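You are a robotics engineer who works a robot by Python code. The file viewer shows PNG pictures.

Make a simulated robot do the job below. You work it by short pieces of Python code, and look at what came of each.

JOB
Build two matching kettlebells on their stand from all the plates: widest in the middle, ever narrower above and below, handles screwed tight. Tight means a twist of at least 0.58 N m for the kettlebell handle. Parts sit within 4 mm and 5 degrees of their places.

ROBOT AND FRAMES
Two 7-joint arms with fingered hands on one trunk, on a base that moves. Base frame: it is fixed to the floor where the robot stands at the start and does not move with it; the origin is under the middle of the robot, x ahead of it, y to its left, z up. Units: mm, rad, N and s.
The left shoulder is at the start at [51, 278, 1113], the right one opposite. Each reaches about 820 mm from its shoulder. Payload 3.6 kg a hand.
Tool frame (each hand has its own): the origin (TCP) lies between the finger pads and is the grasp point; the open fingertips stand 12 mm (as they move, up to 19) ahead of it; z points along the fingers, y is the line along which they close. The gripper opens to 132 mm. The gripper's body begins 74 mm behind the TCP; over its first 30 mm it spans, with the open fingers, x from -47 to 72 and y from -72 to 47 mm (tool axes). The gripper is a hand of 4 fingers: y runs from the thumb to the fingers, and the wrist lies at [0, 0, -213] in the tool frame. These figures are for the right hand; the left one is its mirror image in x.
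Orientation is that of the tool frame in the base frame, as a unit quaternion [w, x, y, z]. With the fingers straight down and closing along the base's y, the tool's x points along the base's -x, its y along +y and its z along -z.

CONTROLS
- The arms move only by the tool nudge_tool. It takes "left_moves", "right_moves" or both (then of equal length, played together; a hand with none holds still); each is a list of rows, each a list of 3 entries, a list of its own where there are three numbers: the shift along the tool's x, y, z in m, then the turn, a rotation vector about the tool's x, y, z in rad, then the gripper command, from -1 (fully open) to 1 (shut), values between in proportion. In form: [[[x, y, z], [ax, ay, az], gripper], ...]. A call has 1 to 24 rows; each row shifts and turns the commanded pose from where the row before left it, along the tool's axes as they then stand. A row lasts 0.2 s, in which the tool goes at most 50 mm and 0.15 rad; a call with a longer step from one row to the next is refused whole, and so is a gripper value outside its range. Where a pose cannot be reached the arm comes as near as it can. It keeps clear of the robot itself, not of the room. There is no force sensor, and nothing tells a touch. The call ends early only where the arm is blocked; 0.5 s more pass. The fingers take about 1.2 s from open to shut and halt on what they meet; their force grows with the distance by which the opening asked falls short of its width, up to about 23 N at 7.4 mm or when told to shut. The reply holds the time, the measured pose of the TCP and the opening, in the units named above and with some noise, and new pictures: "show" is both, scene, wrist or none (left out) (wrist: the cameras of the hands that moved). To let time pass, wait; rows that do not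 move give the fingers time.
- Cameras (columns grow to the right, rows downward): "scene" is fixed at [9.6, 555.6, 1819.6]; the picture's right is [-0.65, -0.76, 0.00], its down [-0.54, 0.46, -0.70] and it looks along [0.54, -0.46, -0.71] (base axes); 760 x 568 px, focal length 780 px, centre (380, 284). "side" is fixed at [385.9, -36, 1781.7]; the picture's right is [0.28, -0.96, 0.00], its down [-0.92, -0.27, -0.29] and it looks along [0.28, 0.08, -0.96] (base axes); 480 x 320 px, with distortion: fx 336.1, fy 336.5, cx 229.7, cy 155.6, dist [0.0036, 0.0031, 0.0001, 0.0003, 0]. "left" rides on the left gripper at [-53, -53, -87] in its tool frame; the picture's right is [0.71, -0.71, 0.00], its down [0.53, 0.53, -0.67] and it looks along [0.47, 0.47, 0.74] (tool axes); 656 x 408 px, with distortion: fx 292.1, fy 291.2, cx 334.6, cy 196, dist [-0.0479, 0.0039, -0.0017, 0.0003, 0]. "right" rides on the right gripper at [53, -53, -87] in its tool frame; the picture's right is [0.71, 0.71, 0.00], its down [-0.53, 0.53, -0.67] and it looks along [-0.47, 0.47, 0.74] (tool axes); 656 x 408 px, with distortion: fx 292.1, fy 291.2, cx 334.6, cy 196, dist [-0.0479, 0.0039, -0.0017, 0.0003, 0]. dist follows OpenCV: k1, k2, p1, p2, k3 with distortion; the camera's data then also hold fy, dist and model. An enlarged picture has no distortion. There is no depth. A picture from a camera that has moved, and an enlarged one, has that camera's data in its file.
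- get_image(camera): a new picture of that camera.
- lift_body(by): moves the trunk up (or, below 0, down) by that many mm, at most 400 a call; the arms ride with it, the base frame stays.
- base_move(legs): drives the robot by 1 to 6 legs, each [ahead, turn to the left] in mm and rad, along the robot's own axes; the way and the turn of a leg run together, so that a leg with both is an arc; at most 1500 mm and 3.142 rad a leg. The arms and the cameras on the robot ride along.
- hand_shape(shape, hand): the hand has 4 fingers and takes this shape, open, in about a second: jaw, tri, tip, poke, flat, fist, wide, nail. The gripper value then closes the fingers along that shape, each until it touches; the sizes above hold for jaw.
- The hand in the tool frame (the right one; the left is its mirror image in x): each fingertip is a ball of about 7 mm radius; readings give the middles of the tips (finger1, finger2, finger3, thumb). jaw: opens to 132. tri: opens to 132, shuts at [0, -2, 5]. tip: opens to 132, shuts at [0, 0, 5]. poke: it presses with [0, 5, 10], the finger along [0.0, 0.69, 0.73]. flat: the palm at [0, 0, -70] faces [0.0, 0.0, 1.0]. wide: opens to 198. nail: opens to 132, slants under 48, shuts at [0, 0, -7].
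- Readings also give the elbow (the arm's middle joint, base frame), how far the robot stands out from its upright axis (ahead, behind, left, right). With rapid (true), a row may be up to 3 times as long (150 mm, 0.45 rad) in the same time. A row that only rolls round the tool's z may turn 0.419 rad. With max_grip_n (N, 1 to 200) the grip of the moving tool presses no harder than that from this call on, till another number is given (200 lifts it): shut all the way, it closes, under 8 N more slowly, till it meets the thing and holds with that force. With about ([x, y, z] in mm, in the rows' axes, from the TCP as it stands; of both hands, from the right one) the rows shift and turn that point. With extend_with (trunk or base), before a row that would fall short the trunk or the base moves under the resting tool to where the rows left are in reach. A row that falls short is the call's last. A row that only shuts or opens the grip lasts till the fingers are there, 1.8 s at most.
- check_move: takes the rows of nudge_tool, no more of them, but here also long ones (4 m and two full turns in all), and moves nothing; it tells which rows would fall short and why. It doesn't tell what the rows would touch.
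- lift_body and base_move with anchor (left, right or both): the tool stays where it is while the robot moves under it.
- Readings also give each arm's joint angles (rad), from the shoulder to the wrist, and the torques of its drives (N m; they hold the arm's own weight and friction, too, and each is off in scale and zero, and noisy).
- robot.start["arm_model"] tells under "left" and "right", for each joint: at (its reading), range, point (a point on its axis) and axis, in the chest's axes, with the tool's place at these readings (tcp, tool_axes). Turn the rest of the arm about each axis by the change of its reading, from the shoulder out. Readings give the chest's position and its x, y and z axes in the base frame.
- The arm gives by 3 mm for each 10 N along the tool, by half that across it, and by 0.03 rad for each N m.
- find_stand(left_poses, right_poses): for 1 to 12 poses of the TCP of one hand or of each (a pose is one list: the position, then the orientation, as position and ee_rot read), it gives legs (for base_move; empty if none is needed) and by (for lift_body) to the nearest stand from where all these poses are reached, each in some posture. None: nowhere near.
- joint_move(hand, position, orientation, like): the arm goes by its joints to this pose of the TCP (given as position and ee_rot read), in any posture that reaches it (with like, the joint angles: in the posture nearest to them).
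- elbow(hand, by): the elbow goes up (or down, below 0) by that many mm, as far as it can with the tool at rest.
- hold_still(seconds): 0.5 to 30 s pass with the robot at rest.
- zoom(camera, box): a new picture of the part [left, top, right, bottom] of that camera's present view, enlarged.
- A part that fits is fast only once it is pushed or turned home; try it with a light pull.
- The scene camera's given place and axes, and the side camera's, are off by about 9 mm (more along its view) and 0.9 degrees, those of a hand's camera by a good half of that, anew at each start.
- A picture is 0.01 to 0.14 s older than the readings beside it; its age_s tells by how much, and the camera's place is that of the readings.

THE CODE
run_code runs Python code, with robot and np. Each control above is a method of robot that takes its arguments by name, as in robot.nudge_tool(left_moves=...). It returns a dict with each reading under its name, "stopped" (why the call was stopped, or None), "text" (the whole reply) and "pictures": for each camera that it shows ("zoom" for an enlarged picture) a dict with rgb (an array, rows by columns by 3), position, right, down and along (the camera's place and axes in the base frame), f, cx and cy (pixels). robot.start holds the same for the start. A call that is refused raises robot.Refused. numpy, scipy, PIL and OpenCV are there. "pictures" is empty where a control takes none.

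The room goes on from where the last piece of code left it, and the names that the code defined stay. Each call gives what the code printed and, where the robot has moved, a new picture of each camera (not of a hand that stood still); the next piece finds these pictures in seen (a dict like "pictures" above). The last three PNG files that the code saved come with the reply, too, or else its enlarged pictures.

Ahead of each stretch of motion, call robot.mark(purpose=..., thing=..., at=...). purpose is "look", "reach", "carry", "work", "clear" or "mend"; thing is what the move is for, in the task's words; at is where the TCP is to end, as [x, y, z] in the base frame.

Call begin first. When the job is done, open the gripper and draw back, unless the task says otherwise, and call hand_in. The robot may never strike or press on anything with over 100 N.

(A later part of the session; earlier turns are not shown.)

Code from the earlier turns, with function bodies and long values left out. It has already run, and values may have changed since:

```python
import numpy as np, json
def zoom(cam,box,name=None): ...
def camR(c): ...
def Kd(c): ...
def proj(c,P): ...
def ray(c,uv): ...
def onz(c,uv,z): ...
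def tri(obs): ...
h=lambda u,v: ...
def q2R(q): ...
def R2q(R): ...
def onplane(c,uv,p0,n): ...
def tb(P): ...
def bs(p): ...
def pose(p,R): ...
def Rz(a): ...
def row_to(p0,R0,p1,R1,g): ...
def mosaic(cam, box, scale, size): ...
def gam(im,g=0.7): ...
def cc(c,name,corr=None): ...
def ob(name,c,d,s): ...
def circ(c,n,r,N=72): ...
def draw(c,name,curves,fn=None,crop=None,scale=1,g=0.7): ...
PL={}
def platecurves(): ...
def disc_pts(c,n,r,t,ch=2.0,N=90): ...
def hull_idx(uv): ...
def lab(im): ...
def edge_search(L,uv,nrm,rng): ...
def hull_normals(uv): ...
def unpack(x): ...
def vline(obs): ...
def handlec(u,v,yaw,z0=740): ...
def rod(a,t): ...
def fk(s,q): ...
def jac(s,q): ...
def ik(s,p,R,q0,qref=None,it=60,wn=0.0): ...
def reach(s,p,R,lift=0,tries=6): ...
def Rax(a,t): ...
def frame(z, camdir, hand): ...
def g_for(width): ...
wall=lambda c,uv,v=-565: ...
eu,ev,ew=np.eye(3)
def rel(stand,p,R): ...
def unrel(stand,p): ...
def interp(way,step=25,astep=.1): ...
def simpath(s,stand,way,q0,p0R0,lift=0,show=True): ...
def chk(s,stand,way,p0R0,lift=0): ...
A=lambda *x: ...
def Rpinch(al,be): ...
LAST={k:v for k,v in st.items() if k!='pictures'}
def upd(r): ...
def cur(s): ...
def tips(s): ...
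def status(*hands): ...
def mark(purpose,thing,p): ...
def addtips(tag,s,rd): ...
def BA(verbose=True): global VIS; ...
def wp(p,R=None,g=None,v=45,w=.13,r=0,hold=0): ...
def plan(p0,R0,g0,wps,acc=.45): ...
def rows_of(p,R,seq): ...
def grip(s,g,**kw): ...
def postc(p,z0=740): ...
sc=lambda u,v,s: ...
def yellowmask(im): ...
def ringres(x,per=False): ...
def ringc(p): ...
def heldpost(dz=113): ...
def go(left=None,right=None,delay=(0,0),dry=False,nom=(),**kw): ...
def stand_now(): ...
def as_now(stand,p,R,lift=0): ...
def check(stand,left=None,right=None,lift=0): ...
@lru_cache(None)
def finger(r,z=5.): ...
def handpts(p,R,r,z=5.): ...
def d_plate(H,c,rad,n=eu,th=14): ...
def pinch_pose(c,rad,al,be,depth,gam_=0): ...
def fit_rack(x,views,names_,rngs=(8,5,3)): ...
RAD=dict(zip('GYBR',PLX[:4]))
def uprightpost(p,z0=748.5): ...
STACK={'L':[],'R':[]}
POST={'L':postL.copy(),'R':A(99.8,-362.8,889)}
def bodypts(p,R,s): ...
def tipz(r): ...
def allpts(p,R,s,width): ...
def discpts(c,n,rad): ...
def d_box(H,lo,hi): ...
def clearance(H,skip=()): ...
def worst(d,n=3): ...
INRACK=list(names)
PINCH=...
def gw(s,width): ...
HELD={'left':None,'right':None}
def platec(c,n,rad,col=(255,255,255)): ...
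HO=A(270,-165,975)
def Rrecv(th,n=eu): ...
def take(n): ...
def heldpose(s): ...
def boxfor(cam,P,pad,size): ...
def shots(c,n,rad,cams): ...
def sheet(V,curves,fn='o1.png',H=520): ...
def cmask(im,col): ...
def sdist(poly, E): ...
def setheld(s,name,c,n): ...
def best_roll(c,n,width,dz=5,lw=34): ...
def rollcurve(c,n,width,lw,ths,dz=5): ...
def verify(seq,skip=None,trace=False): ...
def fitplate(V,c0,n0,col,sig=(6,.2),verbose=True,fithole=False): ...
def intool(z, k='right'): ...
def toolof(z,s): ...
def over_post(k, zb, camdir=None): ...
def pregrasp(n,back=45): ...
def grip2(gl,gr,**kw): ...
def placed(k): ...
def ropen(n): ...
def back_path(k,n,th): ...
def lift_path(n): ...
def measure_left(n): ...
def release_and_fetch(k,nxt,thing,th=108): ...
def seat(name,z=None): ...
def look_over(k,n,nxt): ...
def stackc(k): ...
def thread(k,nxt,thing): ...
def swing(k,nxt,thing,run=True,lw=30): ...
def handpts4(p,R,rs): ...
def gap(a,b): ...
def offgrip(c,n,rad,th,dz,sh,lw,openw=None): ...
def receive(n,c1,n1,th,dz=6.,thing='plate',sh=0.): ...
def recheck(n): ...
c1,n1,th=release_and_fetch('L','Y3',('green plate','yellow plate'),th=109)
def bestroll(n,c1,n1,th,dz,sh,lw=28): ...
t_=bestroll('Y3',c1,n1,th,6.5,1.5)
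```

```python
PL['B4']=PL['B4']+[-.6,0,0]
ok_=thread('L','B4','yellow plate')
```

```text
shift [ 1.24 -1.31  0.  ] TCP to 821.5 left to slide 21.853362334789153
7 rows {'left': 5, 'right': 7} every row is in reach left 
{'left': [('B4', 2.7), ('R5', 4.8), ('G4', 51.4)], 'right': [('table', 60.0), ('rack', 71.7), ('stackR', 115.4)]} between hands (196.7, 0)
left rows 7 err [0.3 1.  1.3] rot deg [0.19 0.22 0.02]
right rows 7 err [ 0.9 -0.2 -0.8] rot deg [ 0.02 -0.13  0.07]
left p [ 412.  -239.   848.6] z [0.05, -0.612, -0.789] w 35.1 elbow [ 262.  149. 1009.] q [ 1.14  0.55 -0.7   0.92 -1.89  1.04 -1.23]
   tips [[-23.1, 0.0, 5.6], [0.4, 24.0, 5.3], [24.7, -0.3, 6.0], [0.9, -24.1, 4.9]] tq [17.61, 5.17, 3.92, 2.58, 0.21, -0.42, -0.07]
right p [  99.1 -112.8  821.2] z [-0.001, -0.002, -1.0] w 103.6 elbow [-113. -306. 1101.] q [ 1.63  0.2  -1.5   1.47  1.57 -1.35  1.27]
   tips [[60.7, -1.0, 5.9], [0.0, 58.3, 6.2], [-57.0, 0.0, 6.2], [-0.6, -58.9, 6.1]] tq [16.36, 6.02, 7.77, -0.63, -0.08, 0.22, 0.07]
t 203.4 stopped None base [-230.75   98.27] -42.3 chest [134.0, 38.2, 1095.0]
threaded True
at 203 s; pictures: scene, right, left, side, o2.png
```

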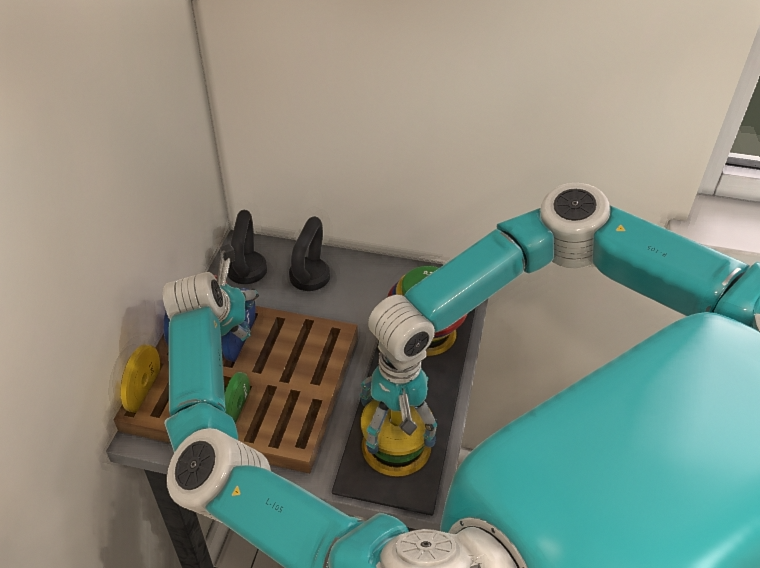

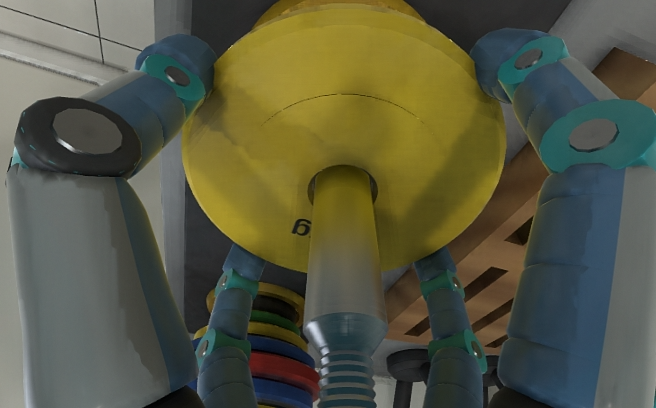

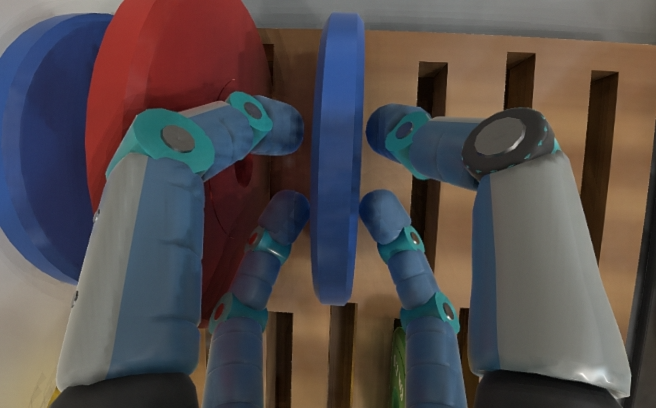

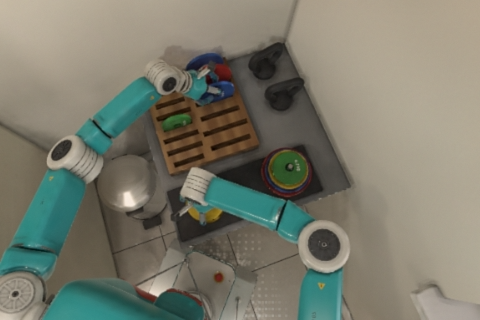

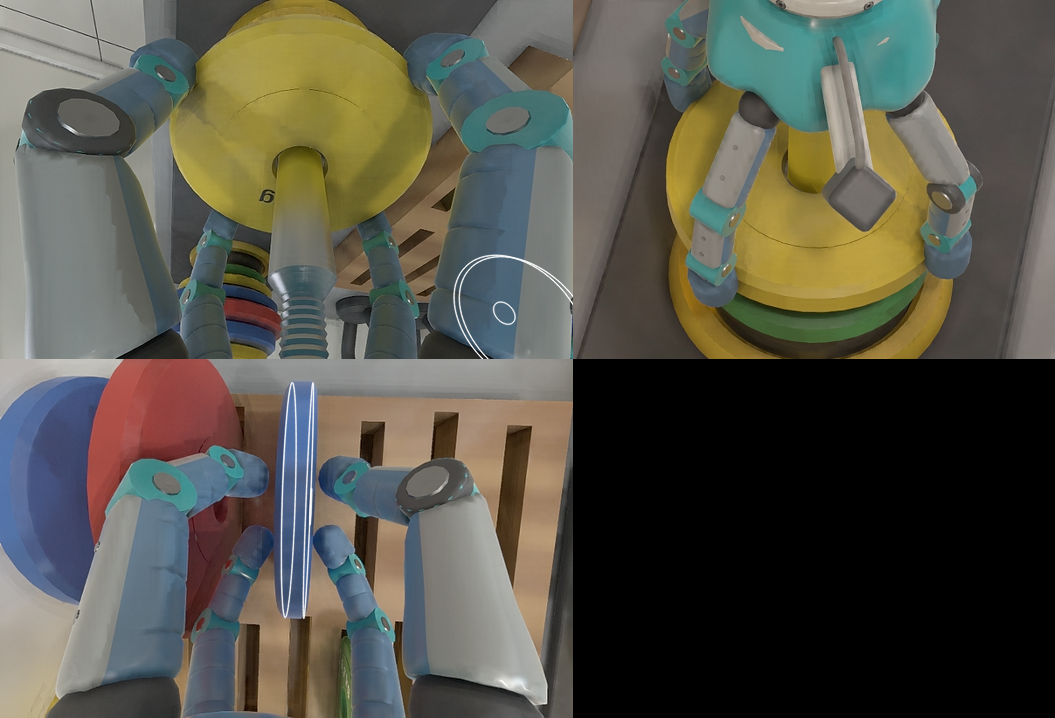

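```python
c1,n1,th=release_and_fetch('L','B4',('yellow plate','blue plate'),th=109)
```

```text
left tips [[-15.3, -0.4, 3.9], [0.0, 16.1, 3.8], [16.5, 0.5, 3.5], [0.6, -13.2, 4.1]]
17 rows {'left': 14, 'right': 17} every row is in reach left 
{'left': [('R5', 10.9), ('G4', 50.0), ('B6', 63.9)], 'right': [('postL', 1.8), ('rack', 62.6), ('table', 68.8)]} between hands (28.3, 16)
Traceback (most recent call last):
  File "code103", line 1, in <module>
    c1,n1,th=release_and_fetch('L','B4',('yellow plate','blue plate'),th=109)
             ~~~~~~~~~~~~~~~~~^^^^^^^^^^^^^^^^^^^^^^^^^^^^^^^^^^^^^^^^^^^^^^^
  File "code67", line 26, in release_and_fetch
    seq=go(left=wl,right=wr,dry=True);ok=verify(seq,{'left':['rack','table'],'right':['stack'+k]});assert ok>2
                                                                                                          ^^^^
AssertionError
at 206 s; pictures: scene, right, left, side
```

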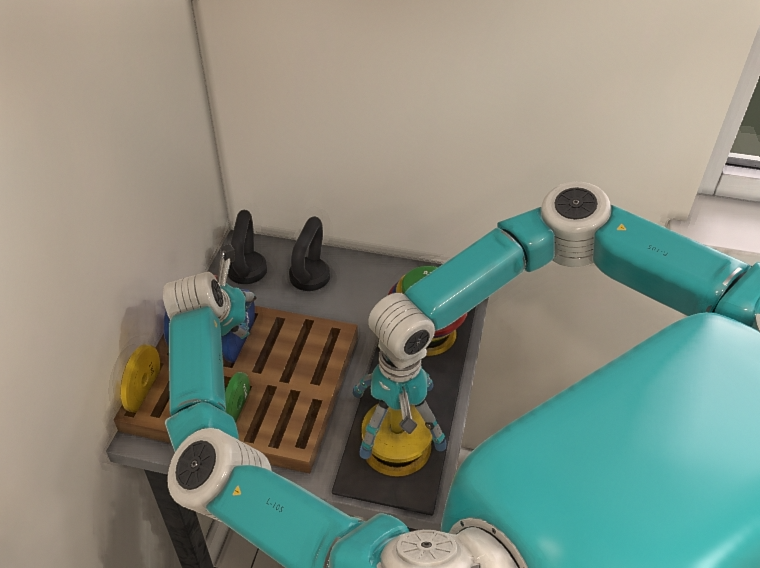

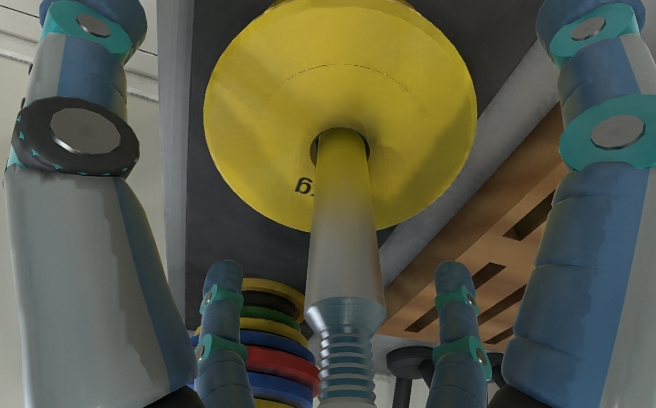

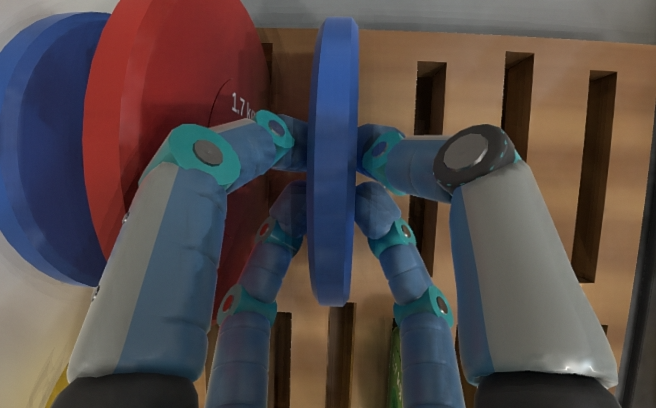

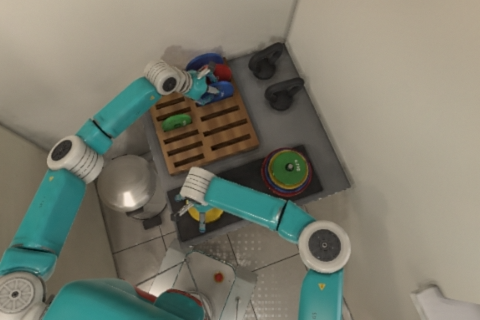

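```python
def fetch(k,nxt,thing,th=108,run=True,ztop=None):
    wl,pH=lift_path(nxt);p,R=cur('right');ztop=ztop or (925 if k=='R' else 955)
    wr=[wp([p[0],p[1],ztop],R,r=25),wp(HO-eu*68,Rrecv(th),ropen(nxt))]
    seq=go(left=wl,right=wr,dry=True);ok=verify(seq,{'left':['rack','table'],'right':['stack'+k]})
    if not run: return
    assert ok>2
    mark('carry',thing,pH)
    go(left=wl,right=wr);status();return measure_left(nxt)
def release_and_fetch(k,nxt,thing,th=108):
    n=HELD['right'][0]
    mark('clear',thing[0],[POST[k][0],POST[k][1],925])
    grip2(1,ropen(max(n,nxt,key=lambda m:RAD[m[0]])));placed(k);take(nxt);print('left tips',LAST['left_fingertips'])
    return fetch(k,nxt,thing[1],th)
print(STACK,INRACK,HELD)
for zt in (940,955,970): fetch('L','B4','blue plate',109,run=False,ztop=zt)
```

```text
{'L': ['G7', 'Y3'], 'R': ['G1', 'Y2', 'B1', 'R2', 'B3', 'Y5', 'G6']} ['G4', 'Y8', 'R5', 'B6'] {'left': ('B4', array([12.44, 11.55, 37.52]), array([-0.71,  0.7 ,  0.05])), 'right': None}
17 rows {'left': 14, 'right': 17} every row is in reach left 
{'left': [('R5', 10.9), ('G4', 50.0), ('B6', 63.9)], 'right': [('postL', 8.6), ('rack', 62.7), ('table', 69.0)]} between hands (28.3, 16)
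18 rows {'left': 14, 'right': 18} every row is in reach left 
{'left': [('R5', 10.9), ('G4', 50.0), ('B6', 63.9)], 'right': [('postL', 15.1), ('rack', 62.5), ('table', 68.7)]} between hands (28.3, 17)
18 rows {'left': 14, 'right': 18} every row is in reach left 
{'left': [('R5', 10.9), ('G4', 50.0), ('B6', 63.9)], 'right': [('postL', 18.3), ('rack', 62.6), ('table', 68.8)]} between hands (28.3, 17)
at 206 s; pictures: scene, side
```

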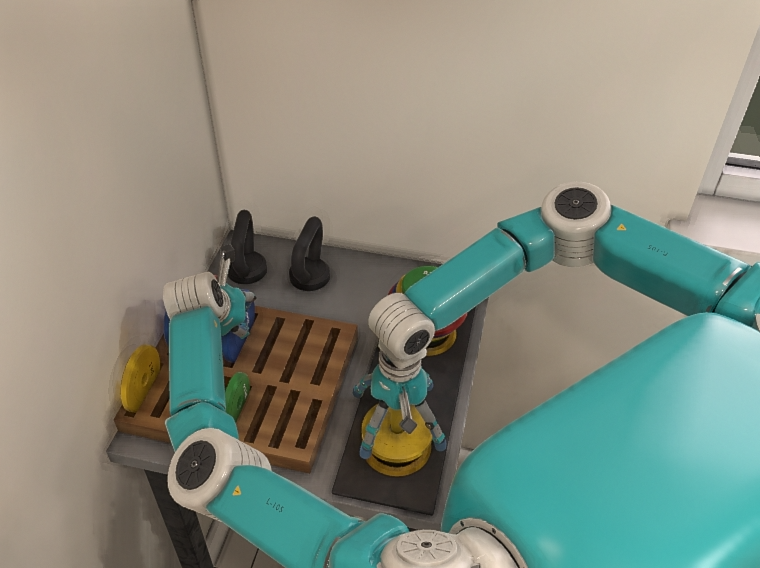

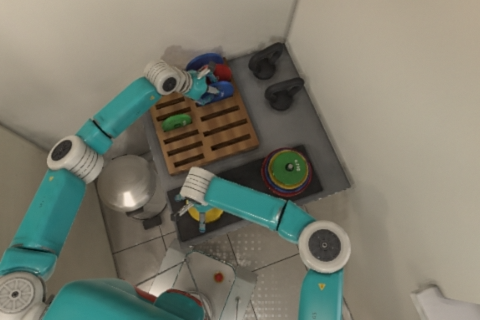

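```python
c1,n1,th=fetch('L','B4','blue plate',109,ztop=960)
```

```text
18 rows {'left': 14, 'right': 18} every row is in reach left 
{'left': [('R5', 10.9), ('G4', 50.0), ('B6', 63.9)], 'right': [('postL', 17.2), ('rack', 62.5), ('table', 68.7)]} between hands (28.3, 17)
left rows 18 err [ 1.4 -0.8 -0.6] rot deg [-0.07 -0.08  0.03]
right rows 18 err [ 0.2 -0.   0.4] rot deg [0.09 0.51 0.17]
left p [ 270.2 -156.2 1020.4] z [0.052, -0.613, -0.788] w 21.2 elbow [ 296.  227. 1052.] q [ 1.14  0.85 -0.56  1.86 -1.89  1.46 -0.54]
   tips [[-15.3, -0.4, 3.9], [0.0, 16.1, 3.8], [16.5, 0.5, 3.5], [0.6, -13.2, 4.1]] tq [21.78, 5.77, 10.32, 1.59, -0.59, -2.26, -0.09]
right p [ 202.2 -165.   975.4] z [1.0, 0.003, -0.009] w 141.1 elbow [-205. -378. 1008.] q [ 1.23  0.48 -1.37  1.92 -0.4  -0.93  2.09]
   tips [[77.5, -1.5, 1.7], [-0.5, 77.3, 1.6], [-78.8, 0.1, 2.7], [0.1, -78.0, 1.7]] tq [12.36, 3.59, 4.71, 0.62, -0.71, 0.23, 0.1]
t 210.4 stopped None base [-230.75   98.27] -42.3 chest [134.0, 38.7, 1096.2]
fit [ 271.6 -161.7  980.3] [1.0, 0.015, 0.027] shift [0.1 4.1 4.9] [] {'left': (199, 669, 0), 'right': (333, 551, 110), 'scene': (66, 233, 0), 'side': (248, 371, 0)}
left tips along normal [ 10.53  11.17 -11.54  -9.78] from rim [19.62 31.23 31.51 21.47]
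roll 110 1.8
at 210 s; pictures: scene, right, left, side, o1.png
```

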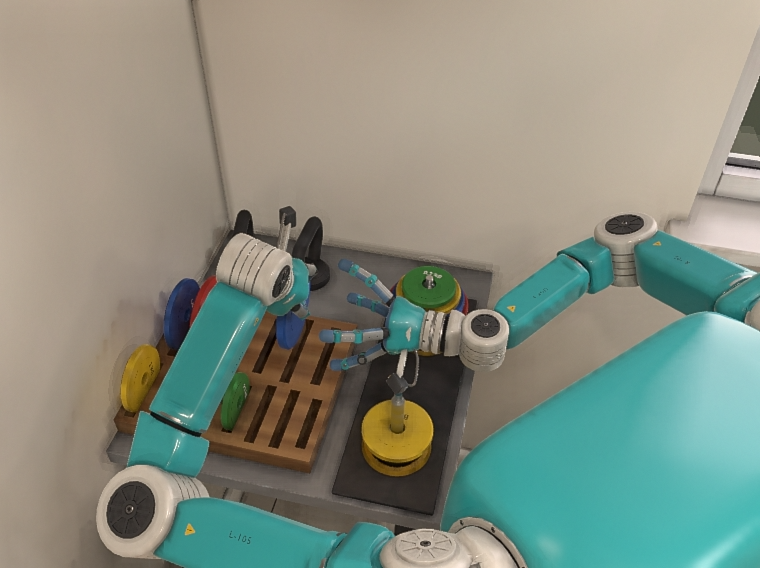

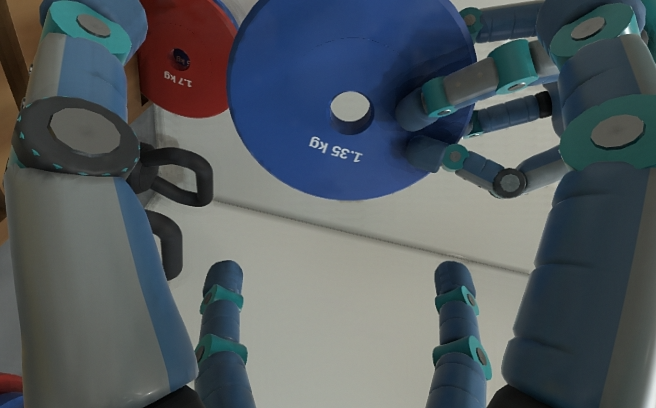

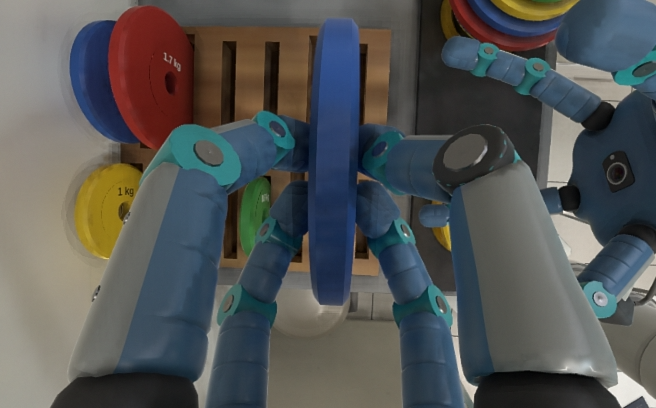

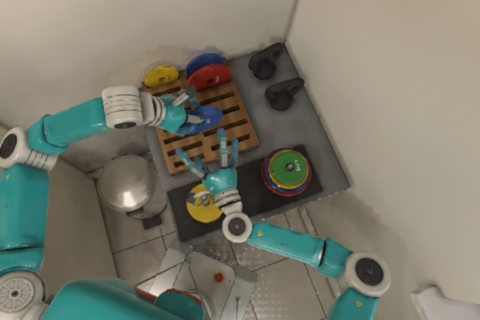

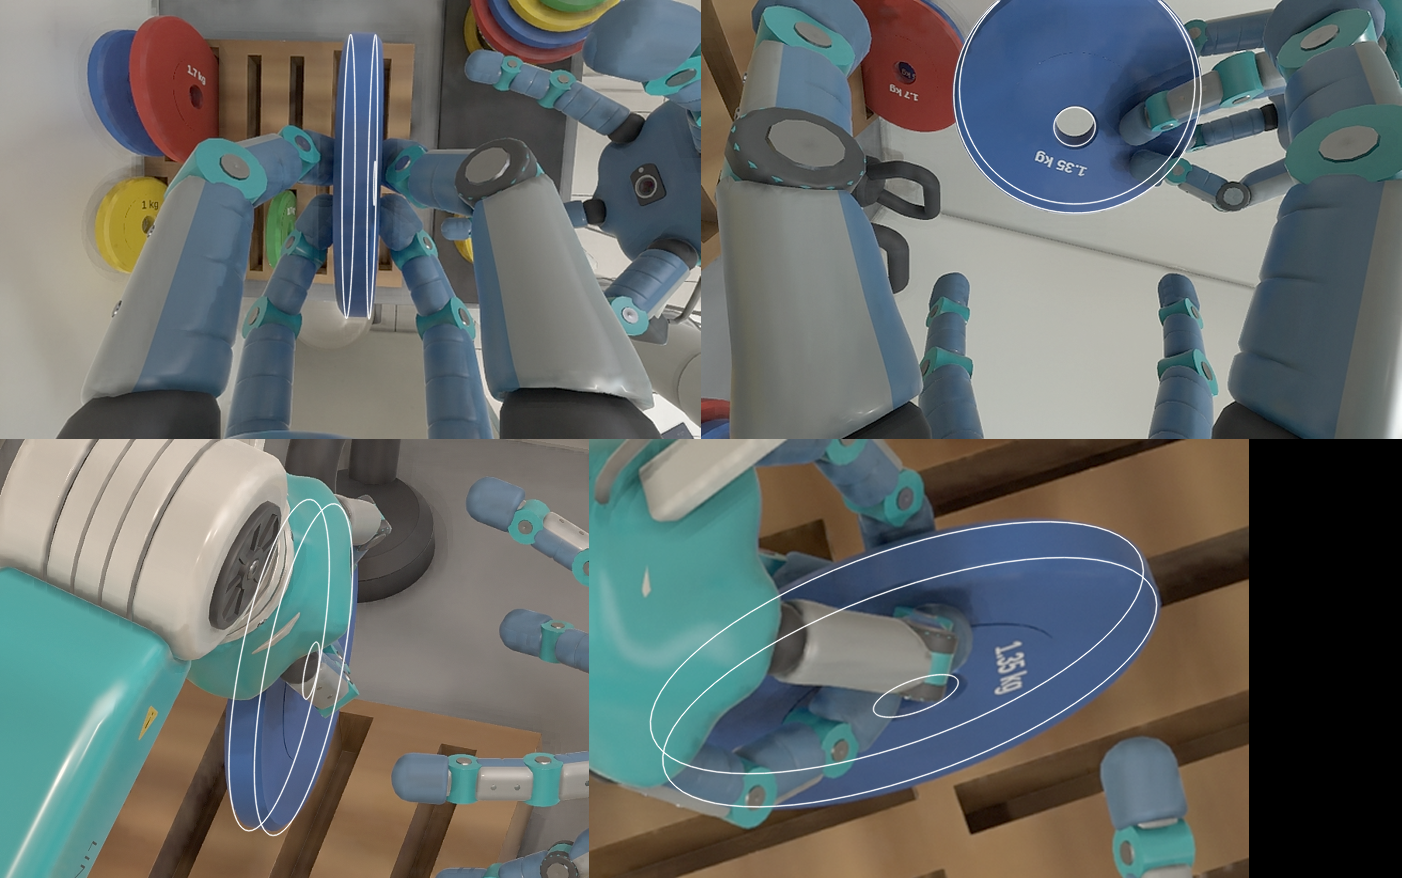

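```python
t_=bestroll('B4',c1,n1,th,4.5,0,30)
r_=receive('B4',c1,n1,t_,dz=4.5,thing='blue plate')
```

```text
roll 109.5 gap 2.2
6 rows {'right': 6} every row is in reach right 
{'right': [('postL', 47.5), ('G4', 108.8), ('stackL', 111.3)]} between hands (6.3, 4)
right rows 6 err [ 2.2 -0.4 -0. ] rot deg [-0.07 -0.17 -0.11]
before closing: plate in hand [-0.3  0.4  3.9] [-0.4 -1. ] meant [ 0.  -0.   4.5]
left p [ 270.1 -156.6 1020. ] z [0.052, -0.613, -0.788] w 21.2 elbow [ 295.  223. 1047.] q [ 1.14  0.85 -0.56  1.86 -1.89  1.46 -0.54]
   tips [[-15.3, -0.4, 3.9], [0.0, 16.1, 3.8], [16.5, 0.5, 3.5], [0.6, -13.2, 4.1]] tq [21.5, 6.07, 10.01, 1.56, -0.67, -2.05, -0.06]
right p [ 269.4 -161.7  980. ] z [0.999, 0.014, 0.029] w 122.2 elbow [-169. -346. 1008.] q [ 1.27  0.33 -1.34  1.62 -0.45 -0.78  2.15]
   tips [[66.7, -0.2, 6.7], [0.4, 67.5, 5.7], [-65.2, -0.2, 6.1], [-0.4, -66.9, 6.0]] tq [13.13, 4.15, 4.9, 1.04, -0.53, 0.02, 0.13]
t 213.8 stopped None base [-230.75   98.27] -42.3 chest [134.6, 38.5, 1096.3]
in hand [-0.6  0.7  3. ] tilt deg [-1.1 -1.1] tips middle [0.8 0.3] tips z [6.7 5.7 6.1 6. ] tips r 66.6
at 214 s; pictures: scene, right, side, o1.png
```

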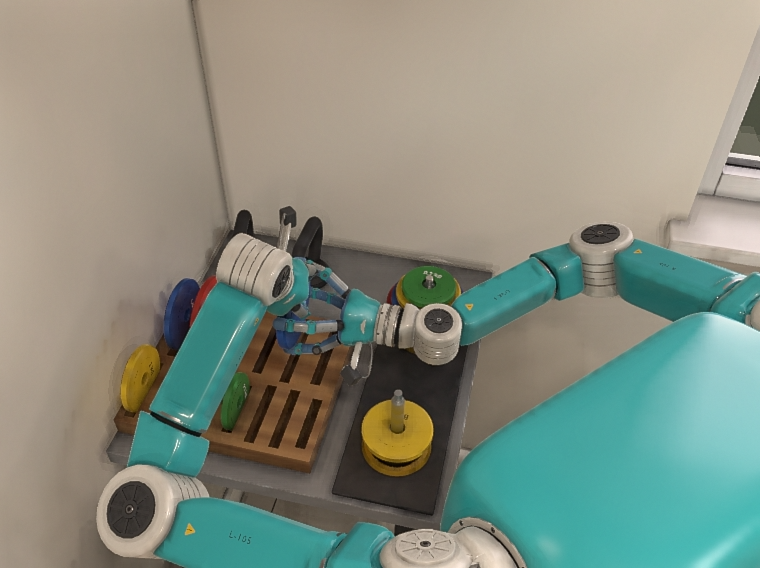

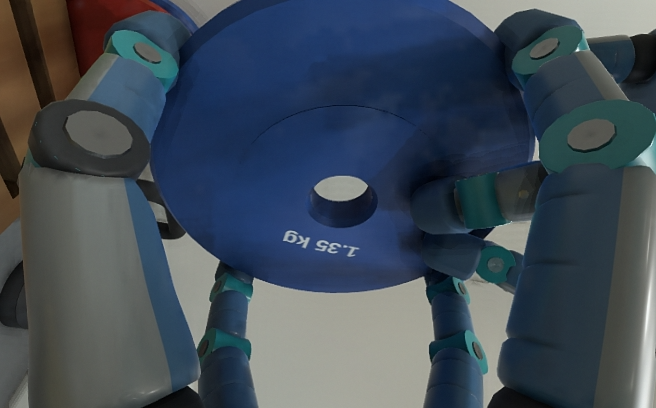

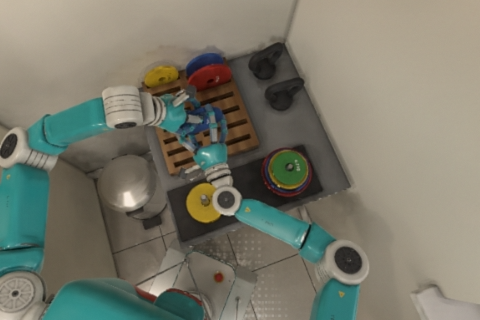

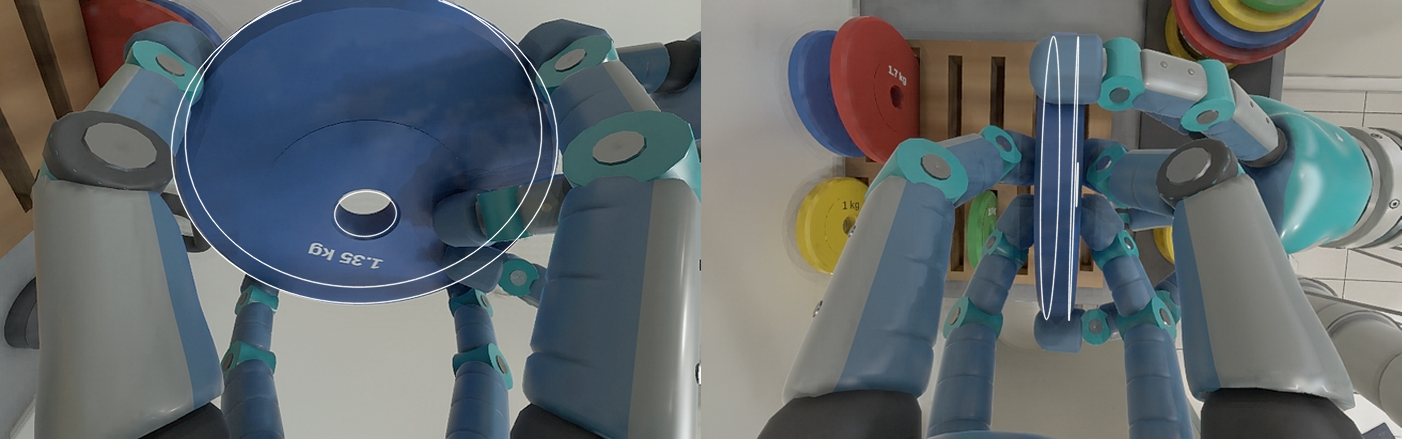

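```python
swing('L','R5','blue plate')
if HELD['left'] is None: d=recheck('R5')
```

```text
22 rows {'left': 22, 'right': 22} every row is in reach left 
{'left': [('R5', 5.3), ('B6', 27.8), ('farwall', 48.2)], 'right': [('postL', 24.6), ('stackL', 100.1), ('G4', 111.8)]} between hands [0.3, 0.3, -0.3, -0.3, 1.2, 15.9, 32.9, 37.4, 36.6, 36.7, 38.1, 39.7, 41.8, 53.8, 75.5, 104.9, 136.9, 172.1, 206.2, 234.5, 246.1, 248.6]
at the next pinch [('R5', 3.3), ('B6', 7.0), ('Y8', 47.7)]
left rows 22 err [-1.8  0.  -0.6] rot deg [-0.34  0.17 -0.19]
right rows 22 err [-2.2  0.1 -4.7] rot deg [-0.15 -0.38 -0.09]
left p [ 461.8 -208.1  890.8] z [0.013, -0.711, -0.703] w 34.1 elbow [ 272.  164. 1022.] q [ 1.14  0.61 -0.54  0.82 -1.74  1.07 -1.49]
   tips [[-24.1, -0.2, 6.7], [-0.1, 24.0, 4.8], [24.2, -0.3, 5.0], [0.3, -23.9, 5.7]] tq [17.34, 5.95, 3.27, 3.13, 0.26, -0.45, -0.03]
right p [  96.9 -111.5  907.3] z [0.031, 0.006, -0.999] w 121.7 elbow [-118. -304. 1181.] q [ 1.83  0.3  -1.49  1.55  1.76 -1.33  1.28]
   tips [[66.6, -0.1, 6.2], [-0.5, 66.2, 5.9], [-65.2, -0.2, 6.1], [-0.4, -66.9, 6.0]] tq [16.55, 8.54, 8.4, -2.34, -0.28, 0.39, 0.12]
t 219.3 stopped None base [-230.75   98.27] -42.3 chest [135.2, 38.2, 1098.0]
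in hand [-0.2  0.   2.7] tilt deg [-1.  -1.7] tips middle [ 0.7 -0.4] tips z [6.2 5.9 6.1 6. ] tips r 66.2
plate [  96.97 -111.6   904.61] [-0.  0. -1.]
R5 offset [-1.4 -0.   0.9] normal [ 1.   -0.01 -0.  ] cam-read [0.9 0.7 1.7]
at 219 s; pictures: scene, right, left, side, o1.png
```

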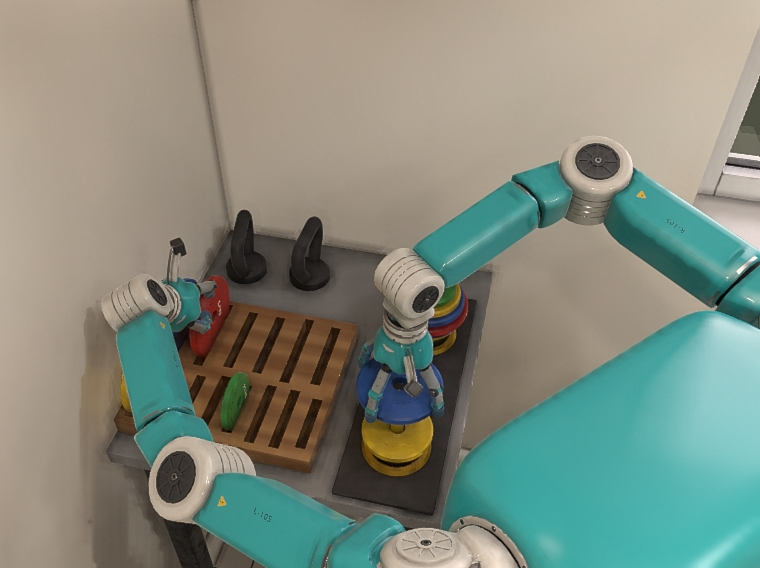

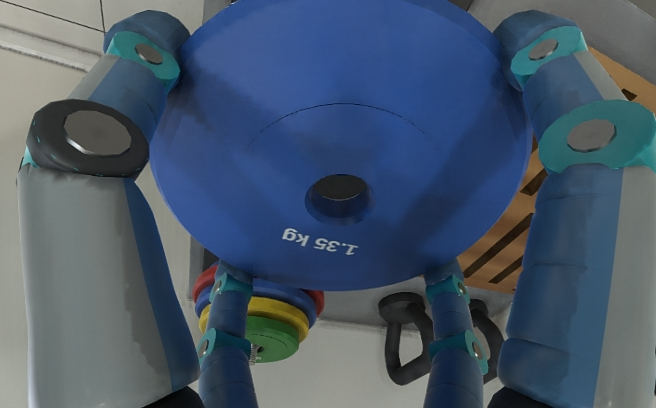

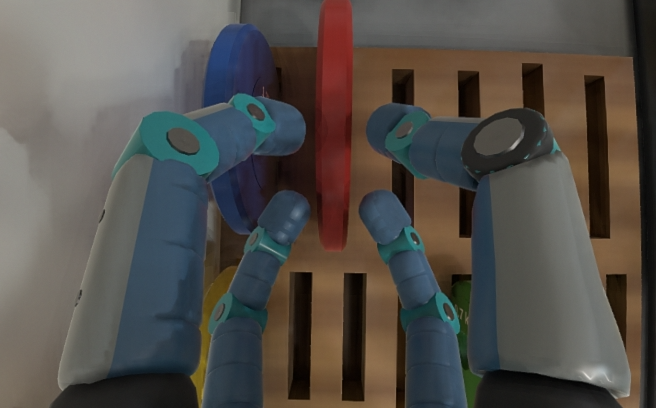

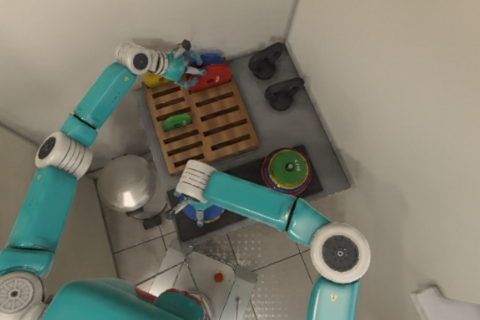

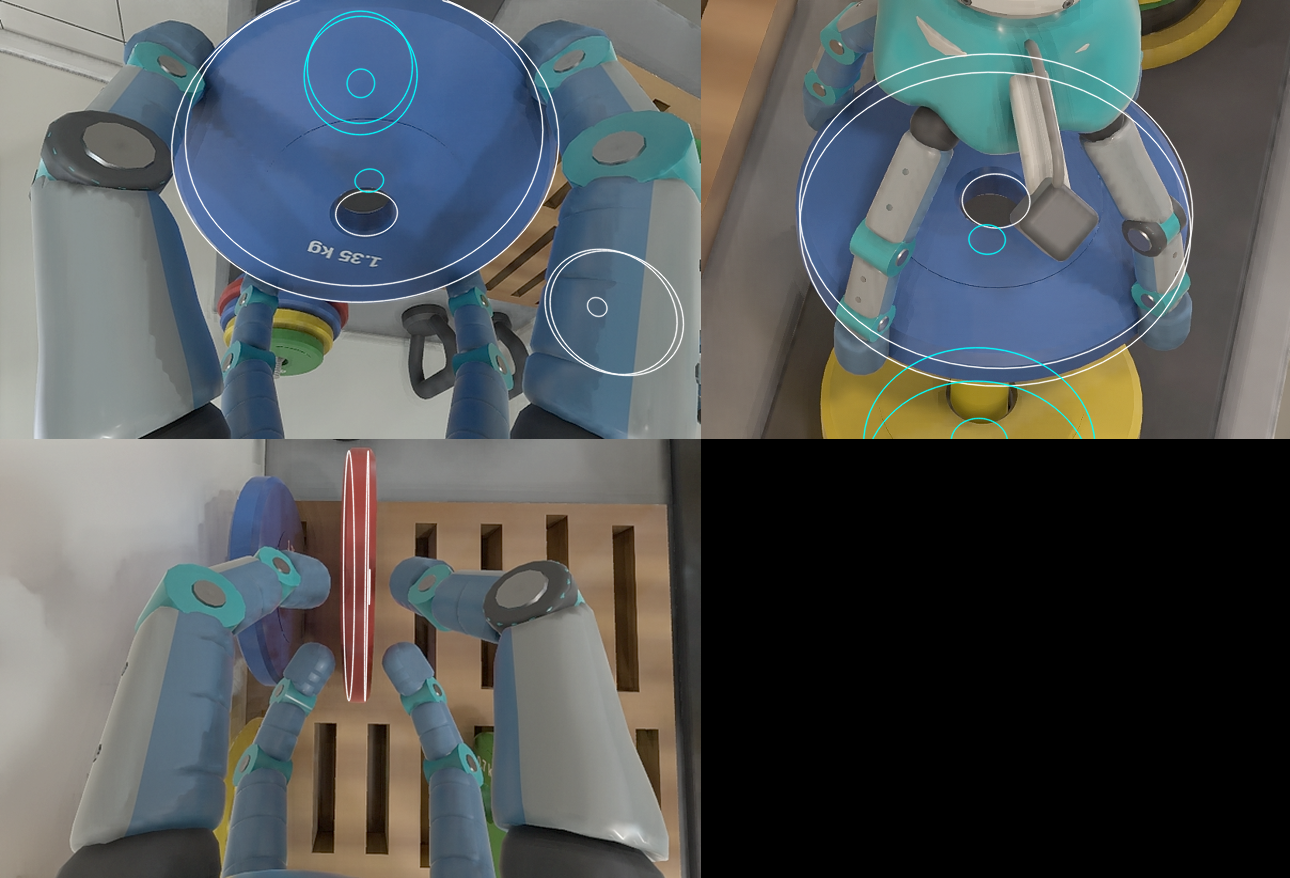

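```python
PL['R5']=PL['R5']+[-1.,0,0]
ok_=thread('L','R5','blue plate')
```

```text
shift [ 2.96 -0.99  0.  ] TCP to 821.5 left to slide 11.210534750713691
7 rows {'left': 4, 'right': 7} every row is in reach left 
{'left': [('R5', 2.9), ('B6', 8.0), ('Y8', 47.1)], 'right': [('table', 58.8), ('rack', 65.2), ('stackR', 111.8)]} between hands (247.7, 0)
left rows 7 err [ 2.3 -1.6 -0. ] rot deg [ 0.05 -0.29 -0.11]
right rows 7 err [-0.1 -0.9  1.1] rot deg [ 0.19  0.13 -0.08]
left p [ 465.2 -241.5  859.5] z [0.02, -0.706, -0.707] w 34.1 elbow [ 250.  108. 1034.] q [ 1.25  0.45 -0.54  0.45 -1.71  0.99 -1.7 ]
   tips [[-24.1, -0.2, 6.7], [-0.1, 24.0, 4.8], [24.2, -0.3, 5.0], [0.3, -23.9, 5.7]] tq [18.68, 4.93, 2.21, 3.36, 0.38, -0.32, -0.03]
right p [  99.7 -113.4  822.4] z [0.031, 0.006, -0.999] w 121.7 elbow [-110. -300. 1130.] q [ 1.71  0.22 -1.61  1.49  1.64 -1.21  1.29]
   tips [[66.6, -0.1, 6.2], [-0.5, 66.2, 5.9], [-65.2, -0.2, 6.1], [-0.4, -66.9, 6.0]] tq [17.22, 7.64, 8.62, -1.17, -0.22, 0.37, 0.11]
t 221.2 stopped None base [-230.75   98.27] -42.3 chest [135.1, 38.1, 1098.4]
threaded True
at 222 s; pictures: scene, right, left, side, o2.png
```

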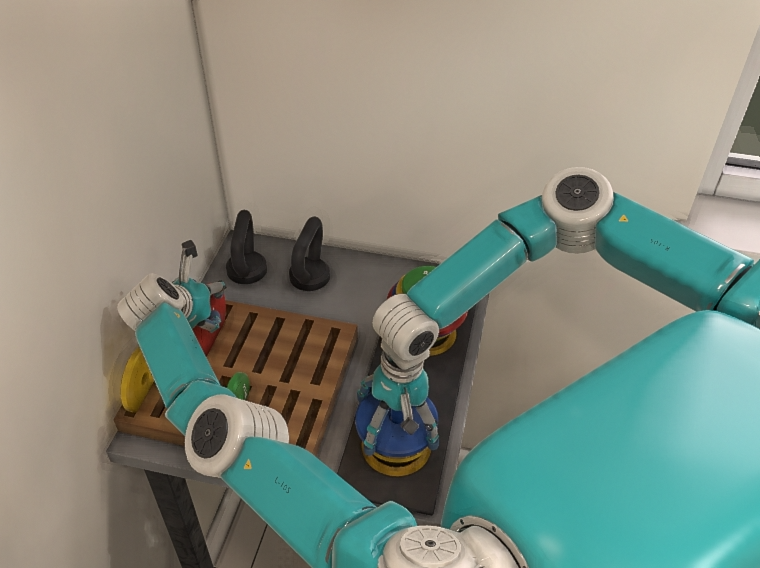

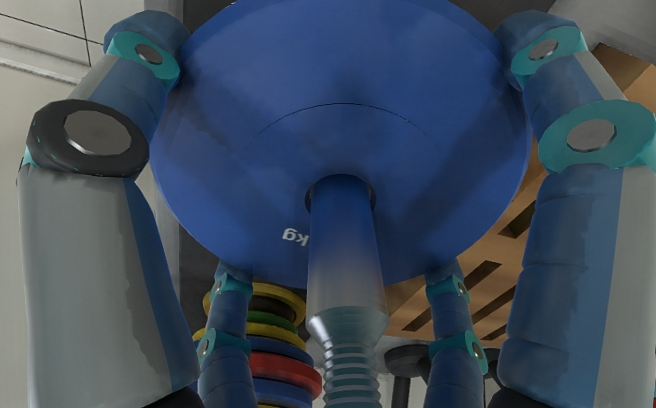

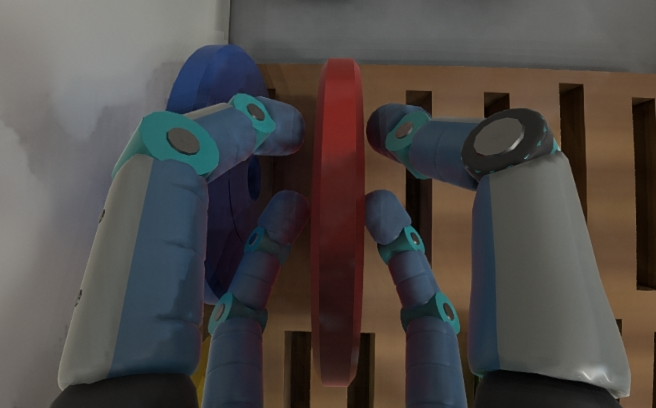

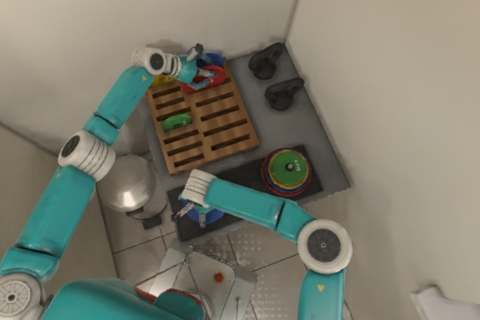

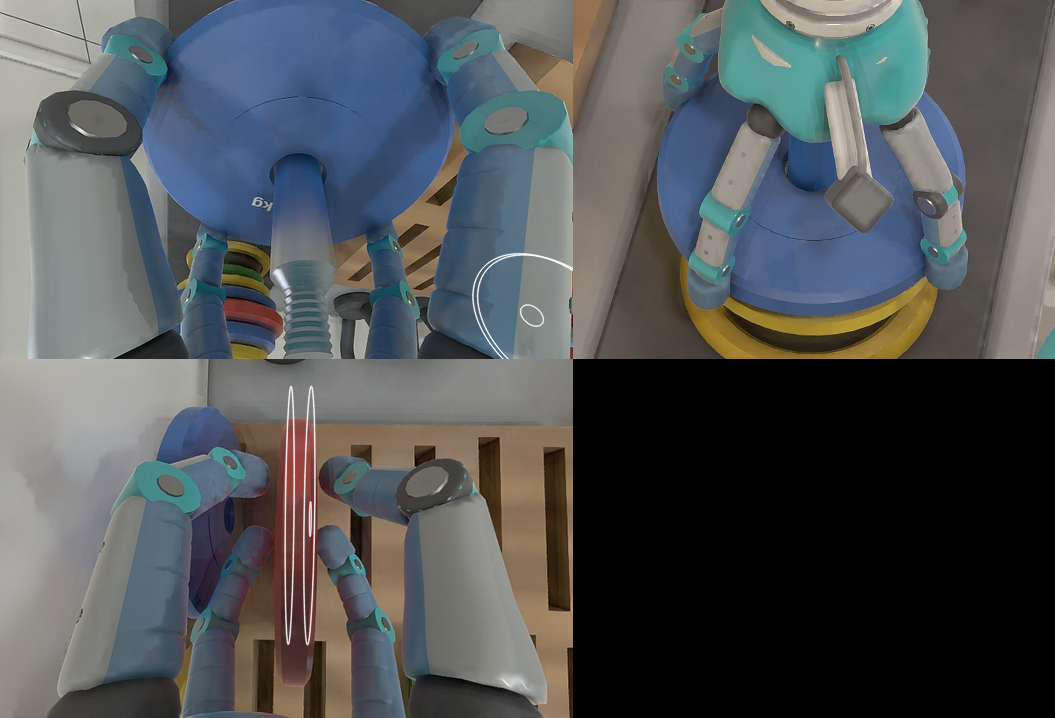

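```python
V=shots(PL['R5'],eu,RAD['R']+20,['left','scene','side'])
c,nn=fitplate(V,PL['R5']+[0,12,0],eu,'R',sig=(10,.1))
sheet(V,platec(PL['R5'],eu,RAD['R'])+[(x[0] if isinstance(x,tuple) else x,(0,255,255)) for x in platec(c,nn,RAD['R'])]+platec(PL['B6'],eu,RAD['B']),H=500);status()
print(toolof(V['left'],'left'))
```

```text
fit [ 464.1 -230.1  817.4] [1.0, -0.003, -0.002] shift [1.1 5.7 1.9] [] {'left': (433, 937, 0), 'scene': (58, 195, 0), 'side': (342, 618, 0)}
left p [ 465.2 -241.5  859.5] z [0.02, -0.706, -0.707] w 34.1 elbow [ 250.  108. 1034.] q [ 1.25  0.45 -0.54  0.45 -1.71  0.99 -1.7 ]
   tips [[-24.1, -0.2, 6.7], [-0.1, 24.0, 4.8], [24.2, -0.3, 5.0], [0.3, -23.9, 5.7]] tq [18.68, 4.93, 2.21, 3.36, 0.38, -0.32, -0.03]
right p [  99.7 -113.4  822.4] z [0.031, 0.006, -0.999] w 121.7 elbow [-110. -300. 1130.] q [ 1.71  0.22 -1.61  1.49  1.64 -1.21  1.29]
   tips [[66.6, -0.1, 6.2], [-0.5, 66.2, 5.9], [-65.2, -0.2, 6.1], [-0.4, -66.9, 6.0]] tq [17.22, 7.64, 8.62, -1.17, -0.22, 0.37, 0.11]
t 221.2 stopped None base [-230.75   98.27] -42.3 chest [135.1, 38.1, 1098.4]
(array([ 465.99, -241.27,  859.87]), array([[-0.7 ,  0.71,  0.02],
       [ 0.49,  0.51, -0.71],
       [-0.51, -0.49, -0.71]]))
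at 222 s; pictures: o1.png
```

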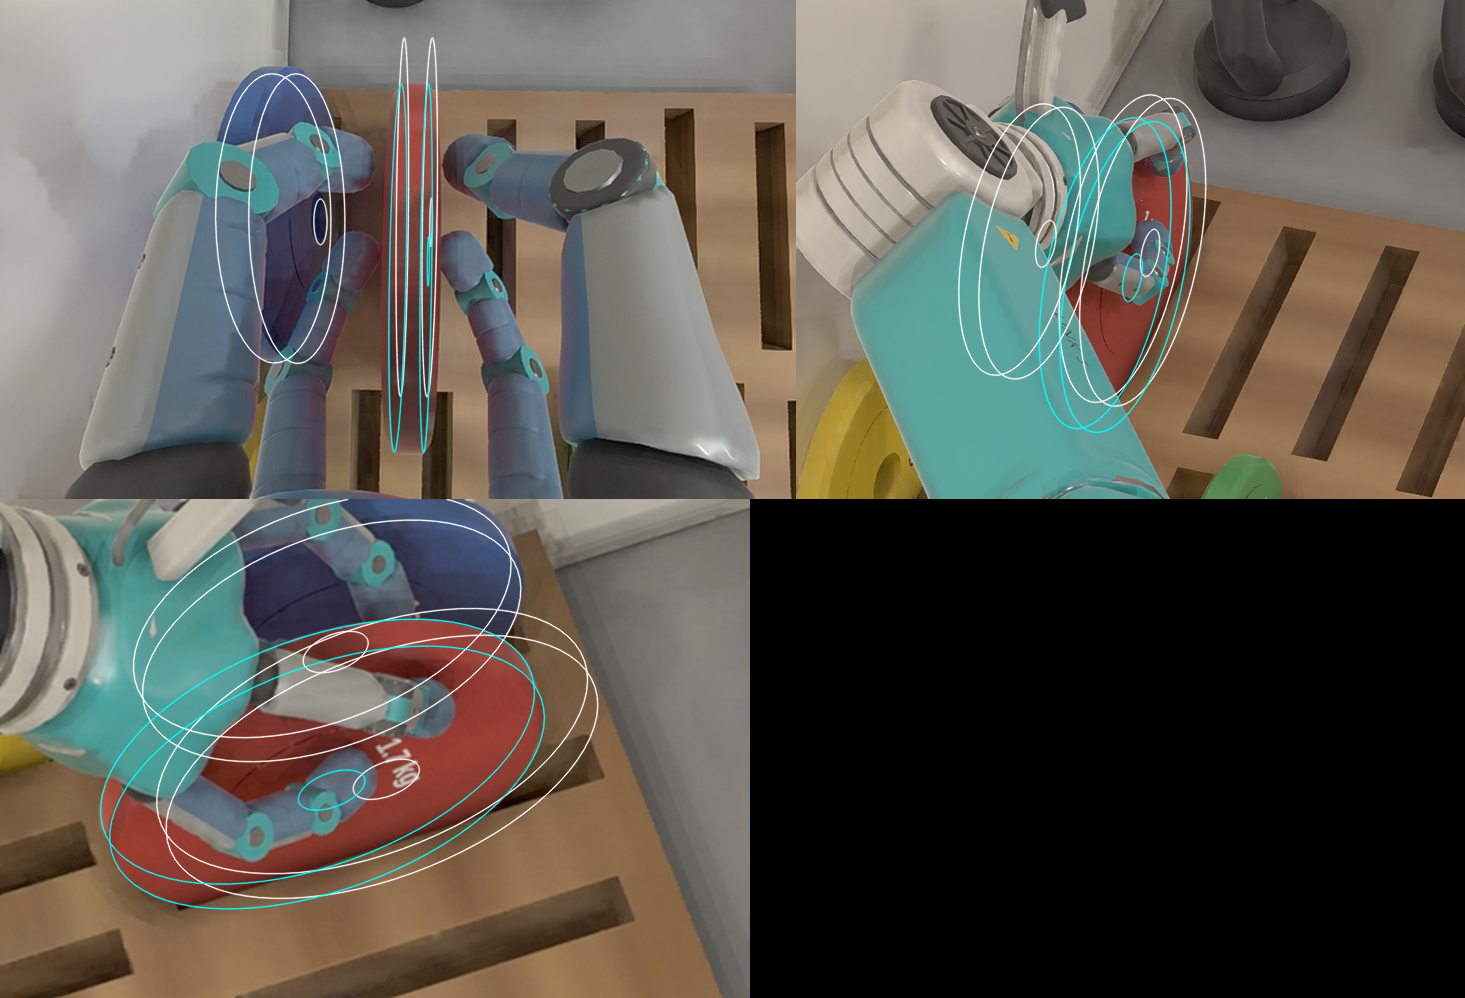

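```python
PL['R5']=A(464.3,-230.1,816.5)
pg,Rg=pinch_pose(PL['R5'],RAD['R'],*PINCH['R5']);p,R=cur('left');print(p,pg)
tgt=A(p[0],pg[1],pg[2]);wl=[wp(tgt,R,v=10)]
seq=go(left=wl,dry=True);ok=verify(seq)
mark('reach','red plate',tgt);go(left=wl);status()
V=shots(PL['R5'],eu,RAD['R']+20,['left','side']);c,nn=fitplate(V,PL['R5'],eu,'R',sig=(10,.1))
sheet(V,platec(PL['R5'],eu,RAD['R']),H=440)
```

```text
[ 465.19 -241.51  859.5 ] [ 464.21 -222.31  860.52]
3 rows {'left': 3} every row is in reach left 
{'left': [('R5', 2.2), ('B6', 5.8), ('Y8', 36.0)]} between hands (257.5, 2)
left rows 3 err [-1.2  0.7 -0. ] rot deg [-0.    0.04  0.11]
left p [ 464.  -221.6  860.5] z [0.02, -0.706, -0.707] w 34.1 elbow [ 262.  144. 1020.] q [ 1.16  0.54 -0.56  0.67 -1.72  1.01 -1.59]
   tips [[-24.1, -0.2, 6.7], [-0.1, 24.0, 4.8], [24.2, -0.3, 5.0], [0.3, -23.9, 5.7]] tq [18.76, 4.8, 3.16, 2.67, 0.44, -0.3, -0.12]
right p [  99.5 -113.5  822.5] z [0.031, 0.006, -0.999] w 121.8 elbow [-106. -299. 1130.] q [ 1.71  0.22 -1.61  1.49  1.64 -1.21  1.29]
   tips [[66.6, -0.1, 6.2], [-0.5, 66.2, 5.9], [-65.2, -0.2, 6.1], [-0.2, -67.4, 5.3]] tq [17.37, 7.17, 8.65, -1.89, -0.16, 0.3, 0.06]
t 222.9 stopped None base [-230.75   98.27] -42.3 chest [135.2, 38.1, 1098.4]
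fit [ 463.7 -230.   818.6] [1.0, -0.002, 0.008] shift [-0.6  0.1  2.1] [] {'left': (369, 829, 0), 'side': (331, 699, 0)}
at 223 s; pictures: scene, left, side, o1.png
```

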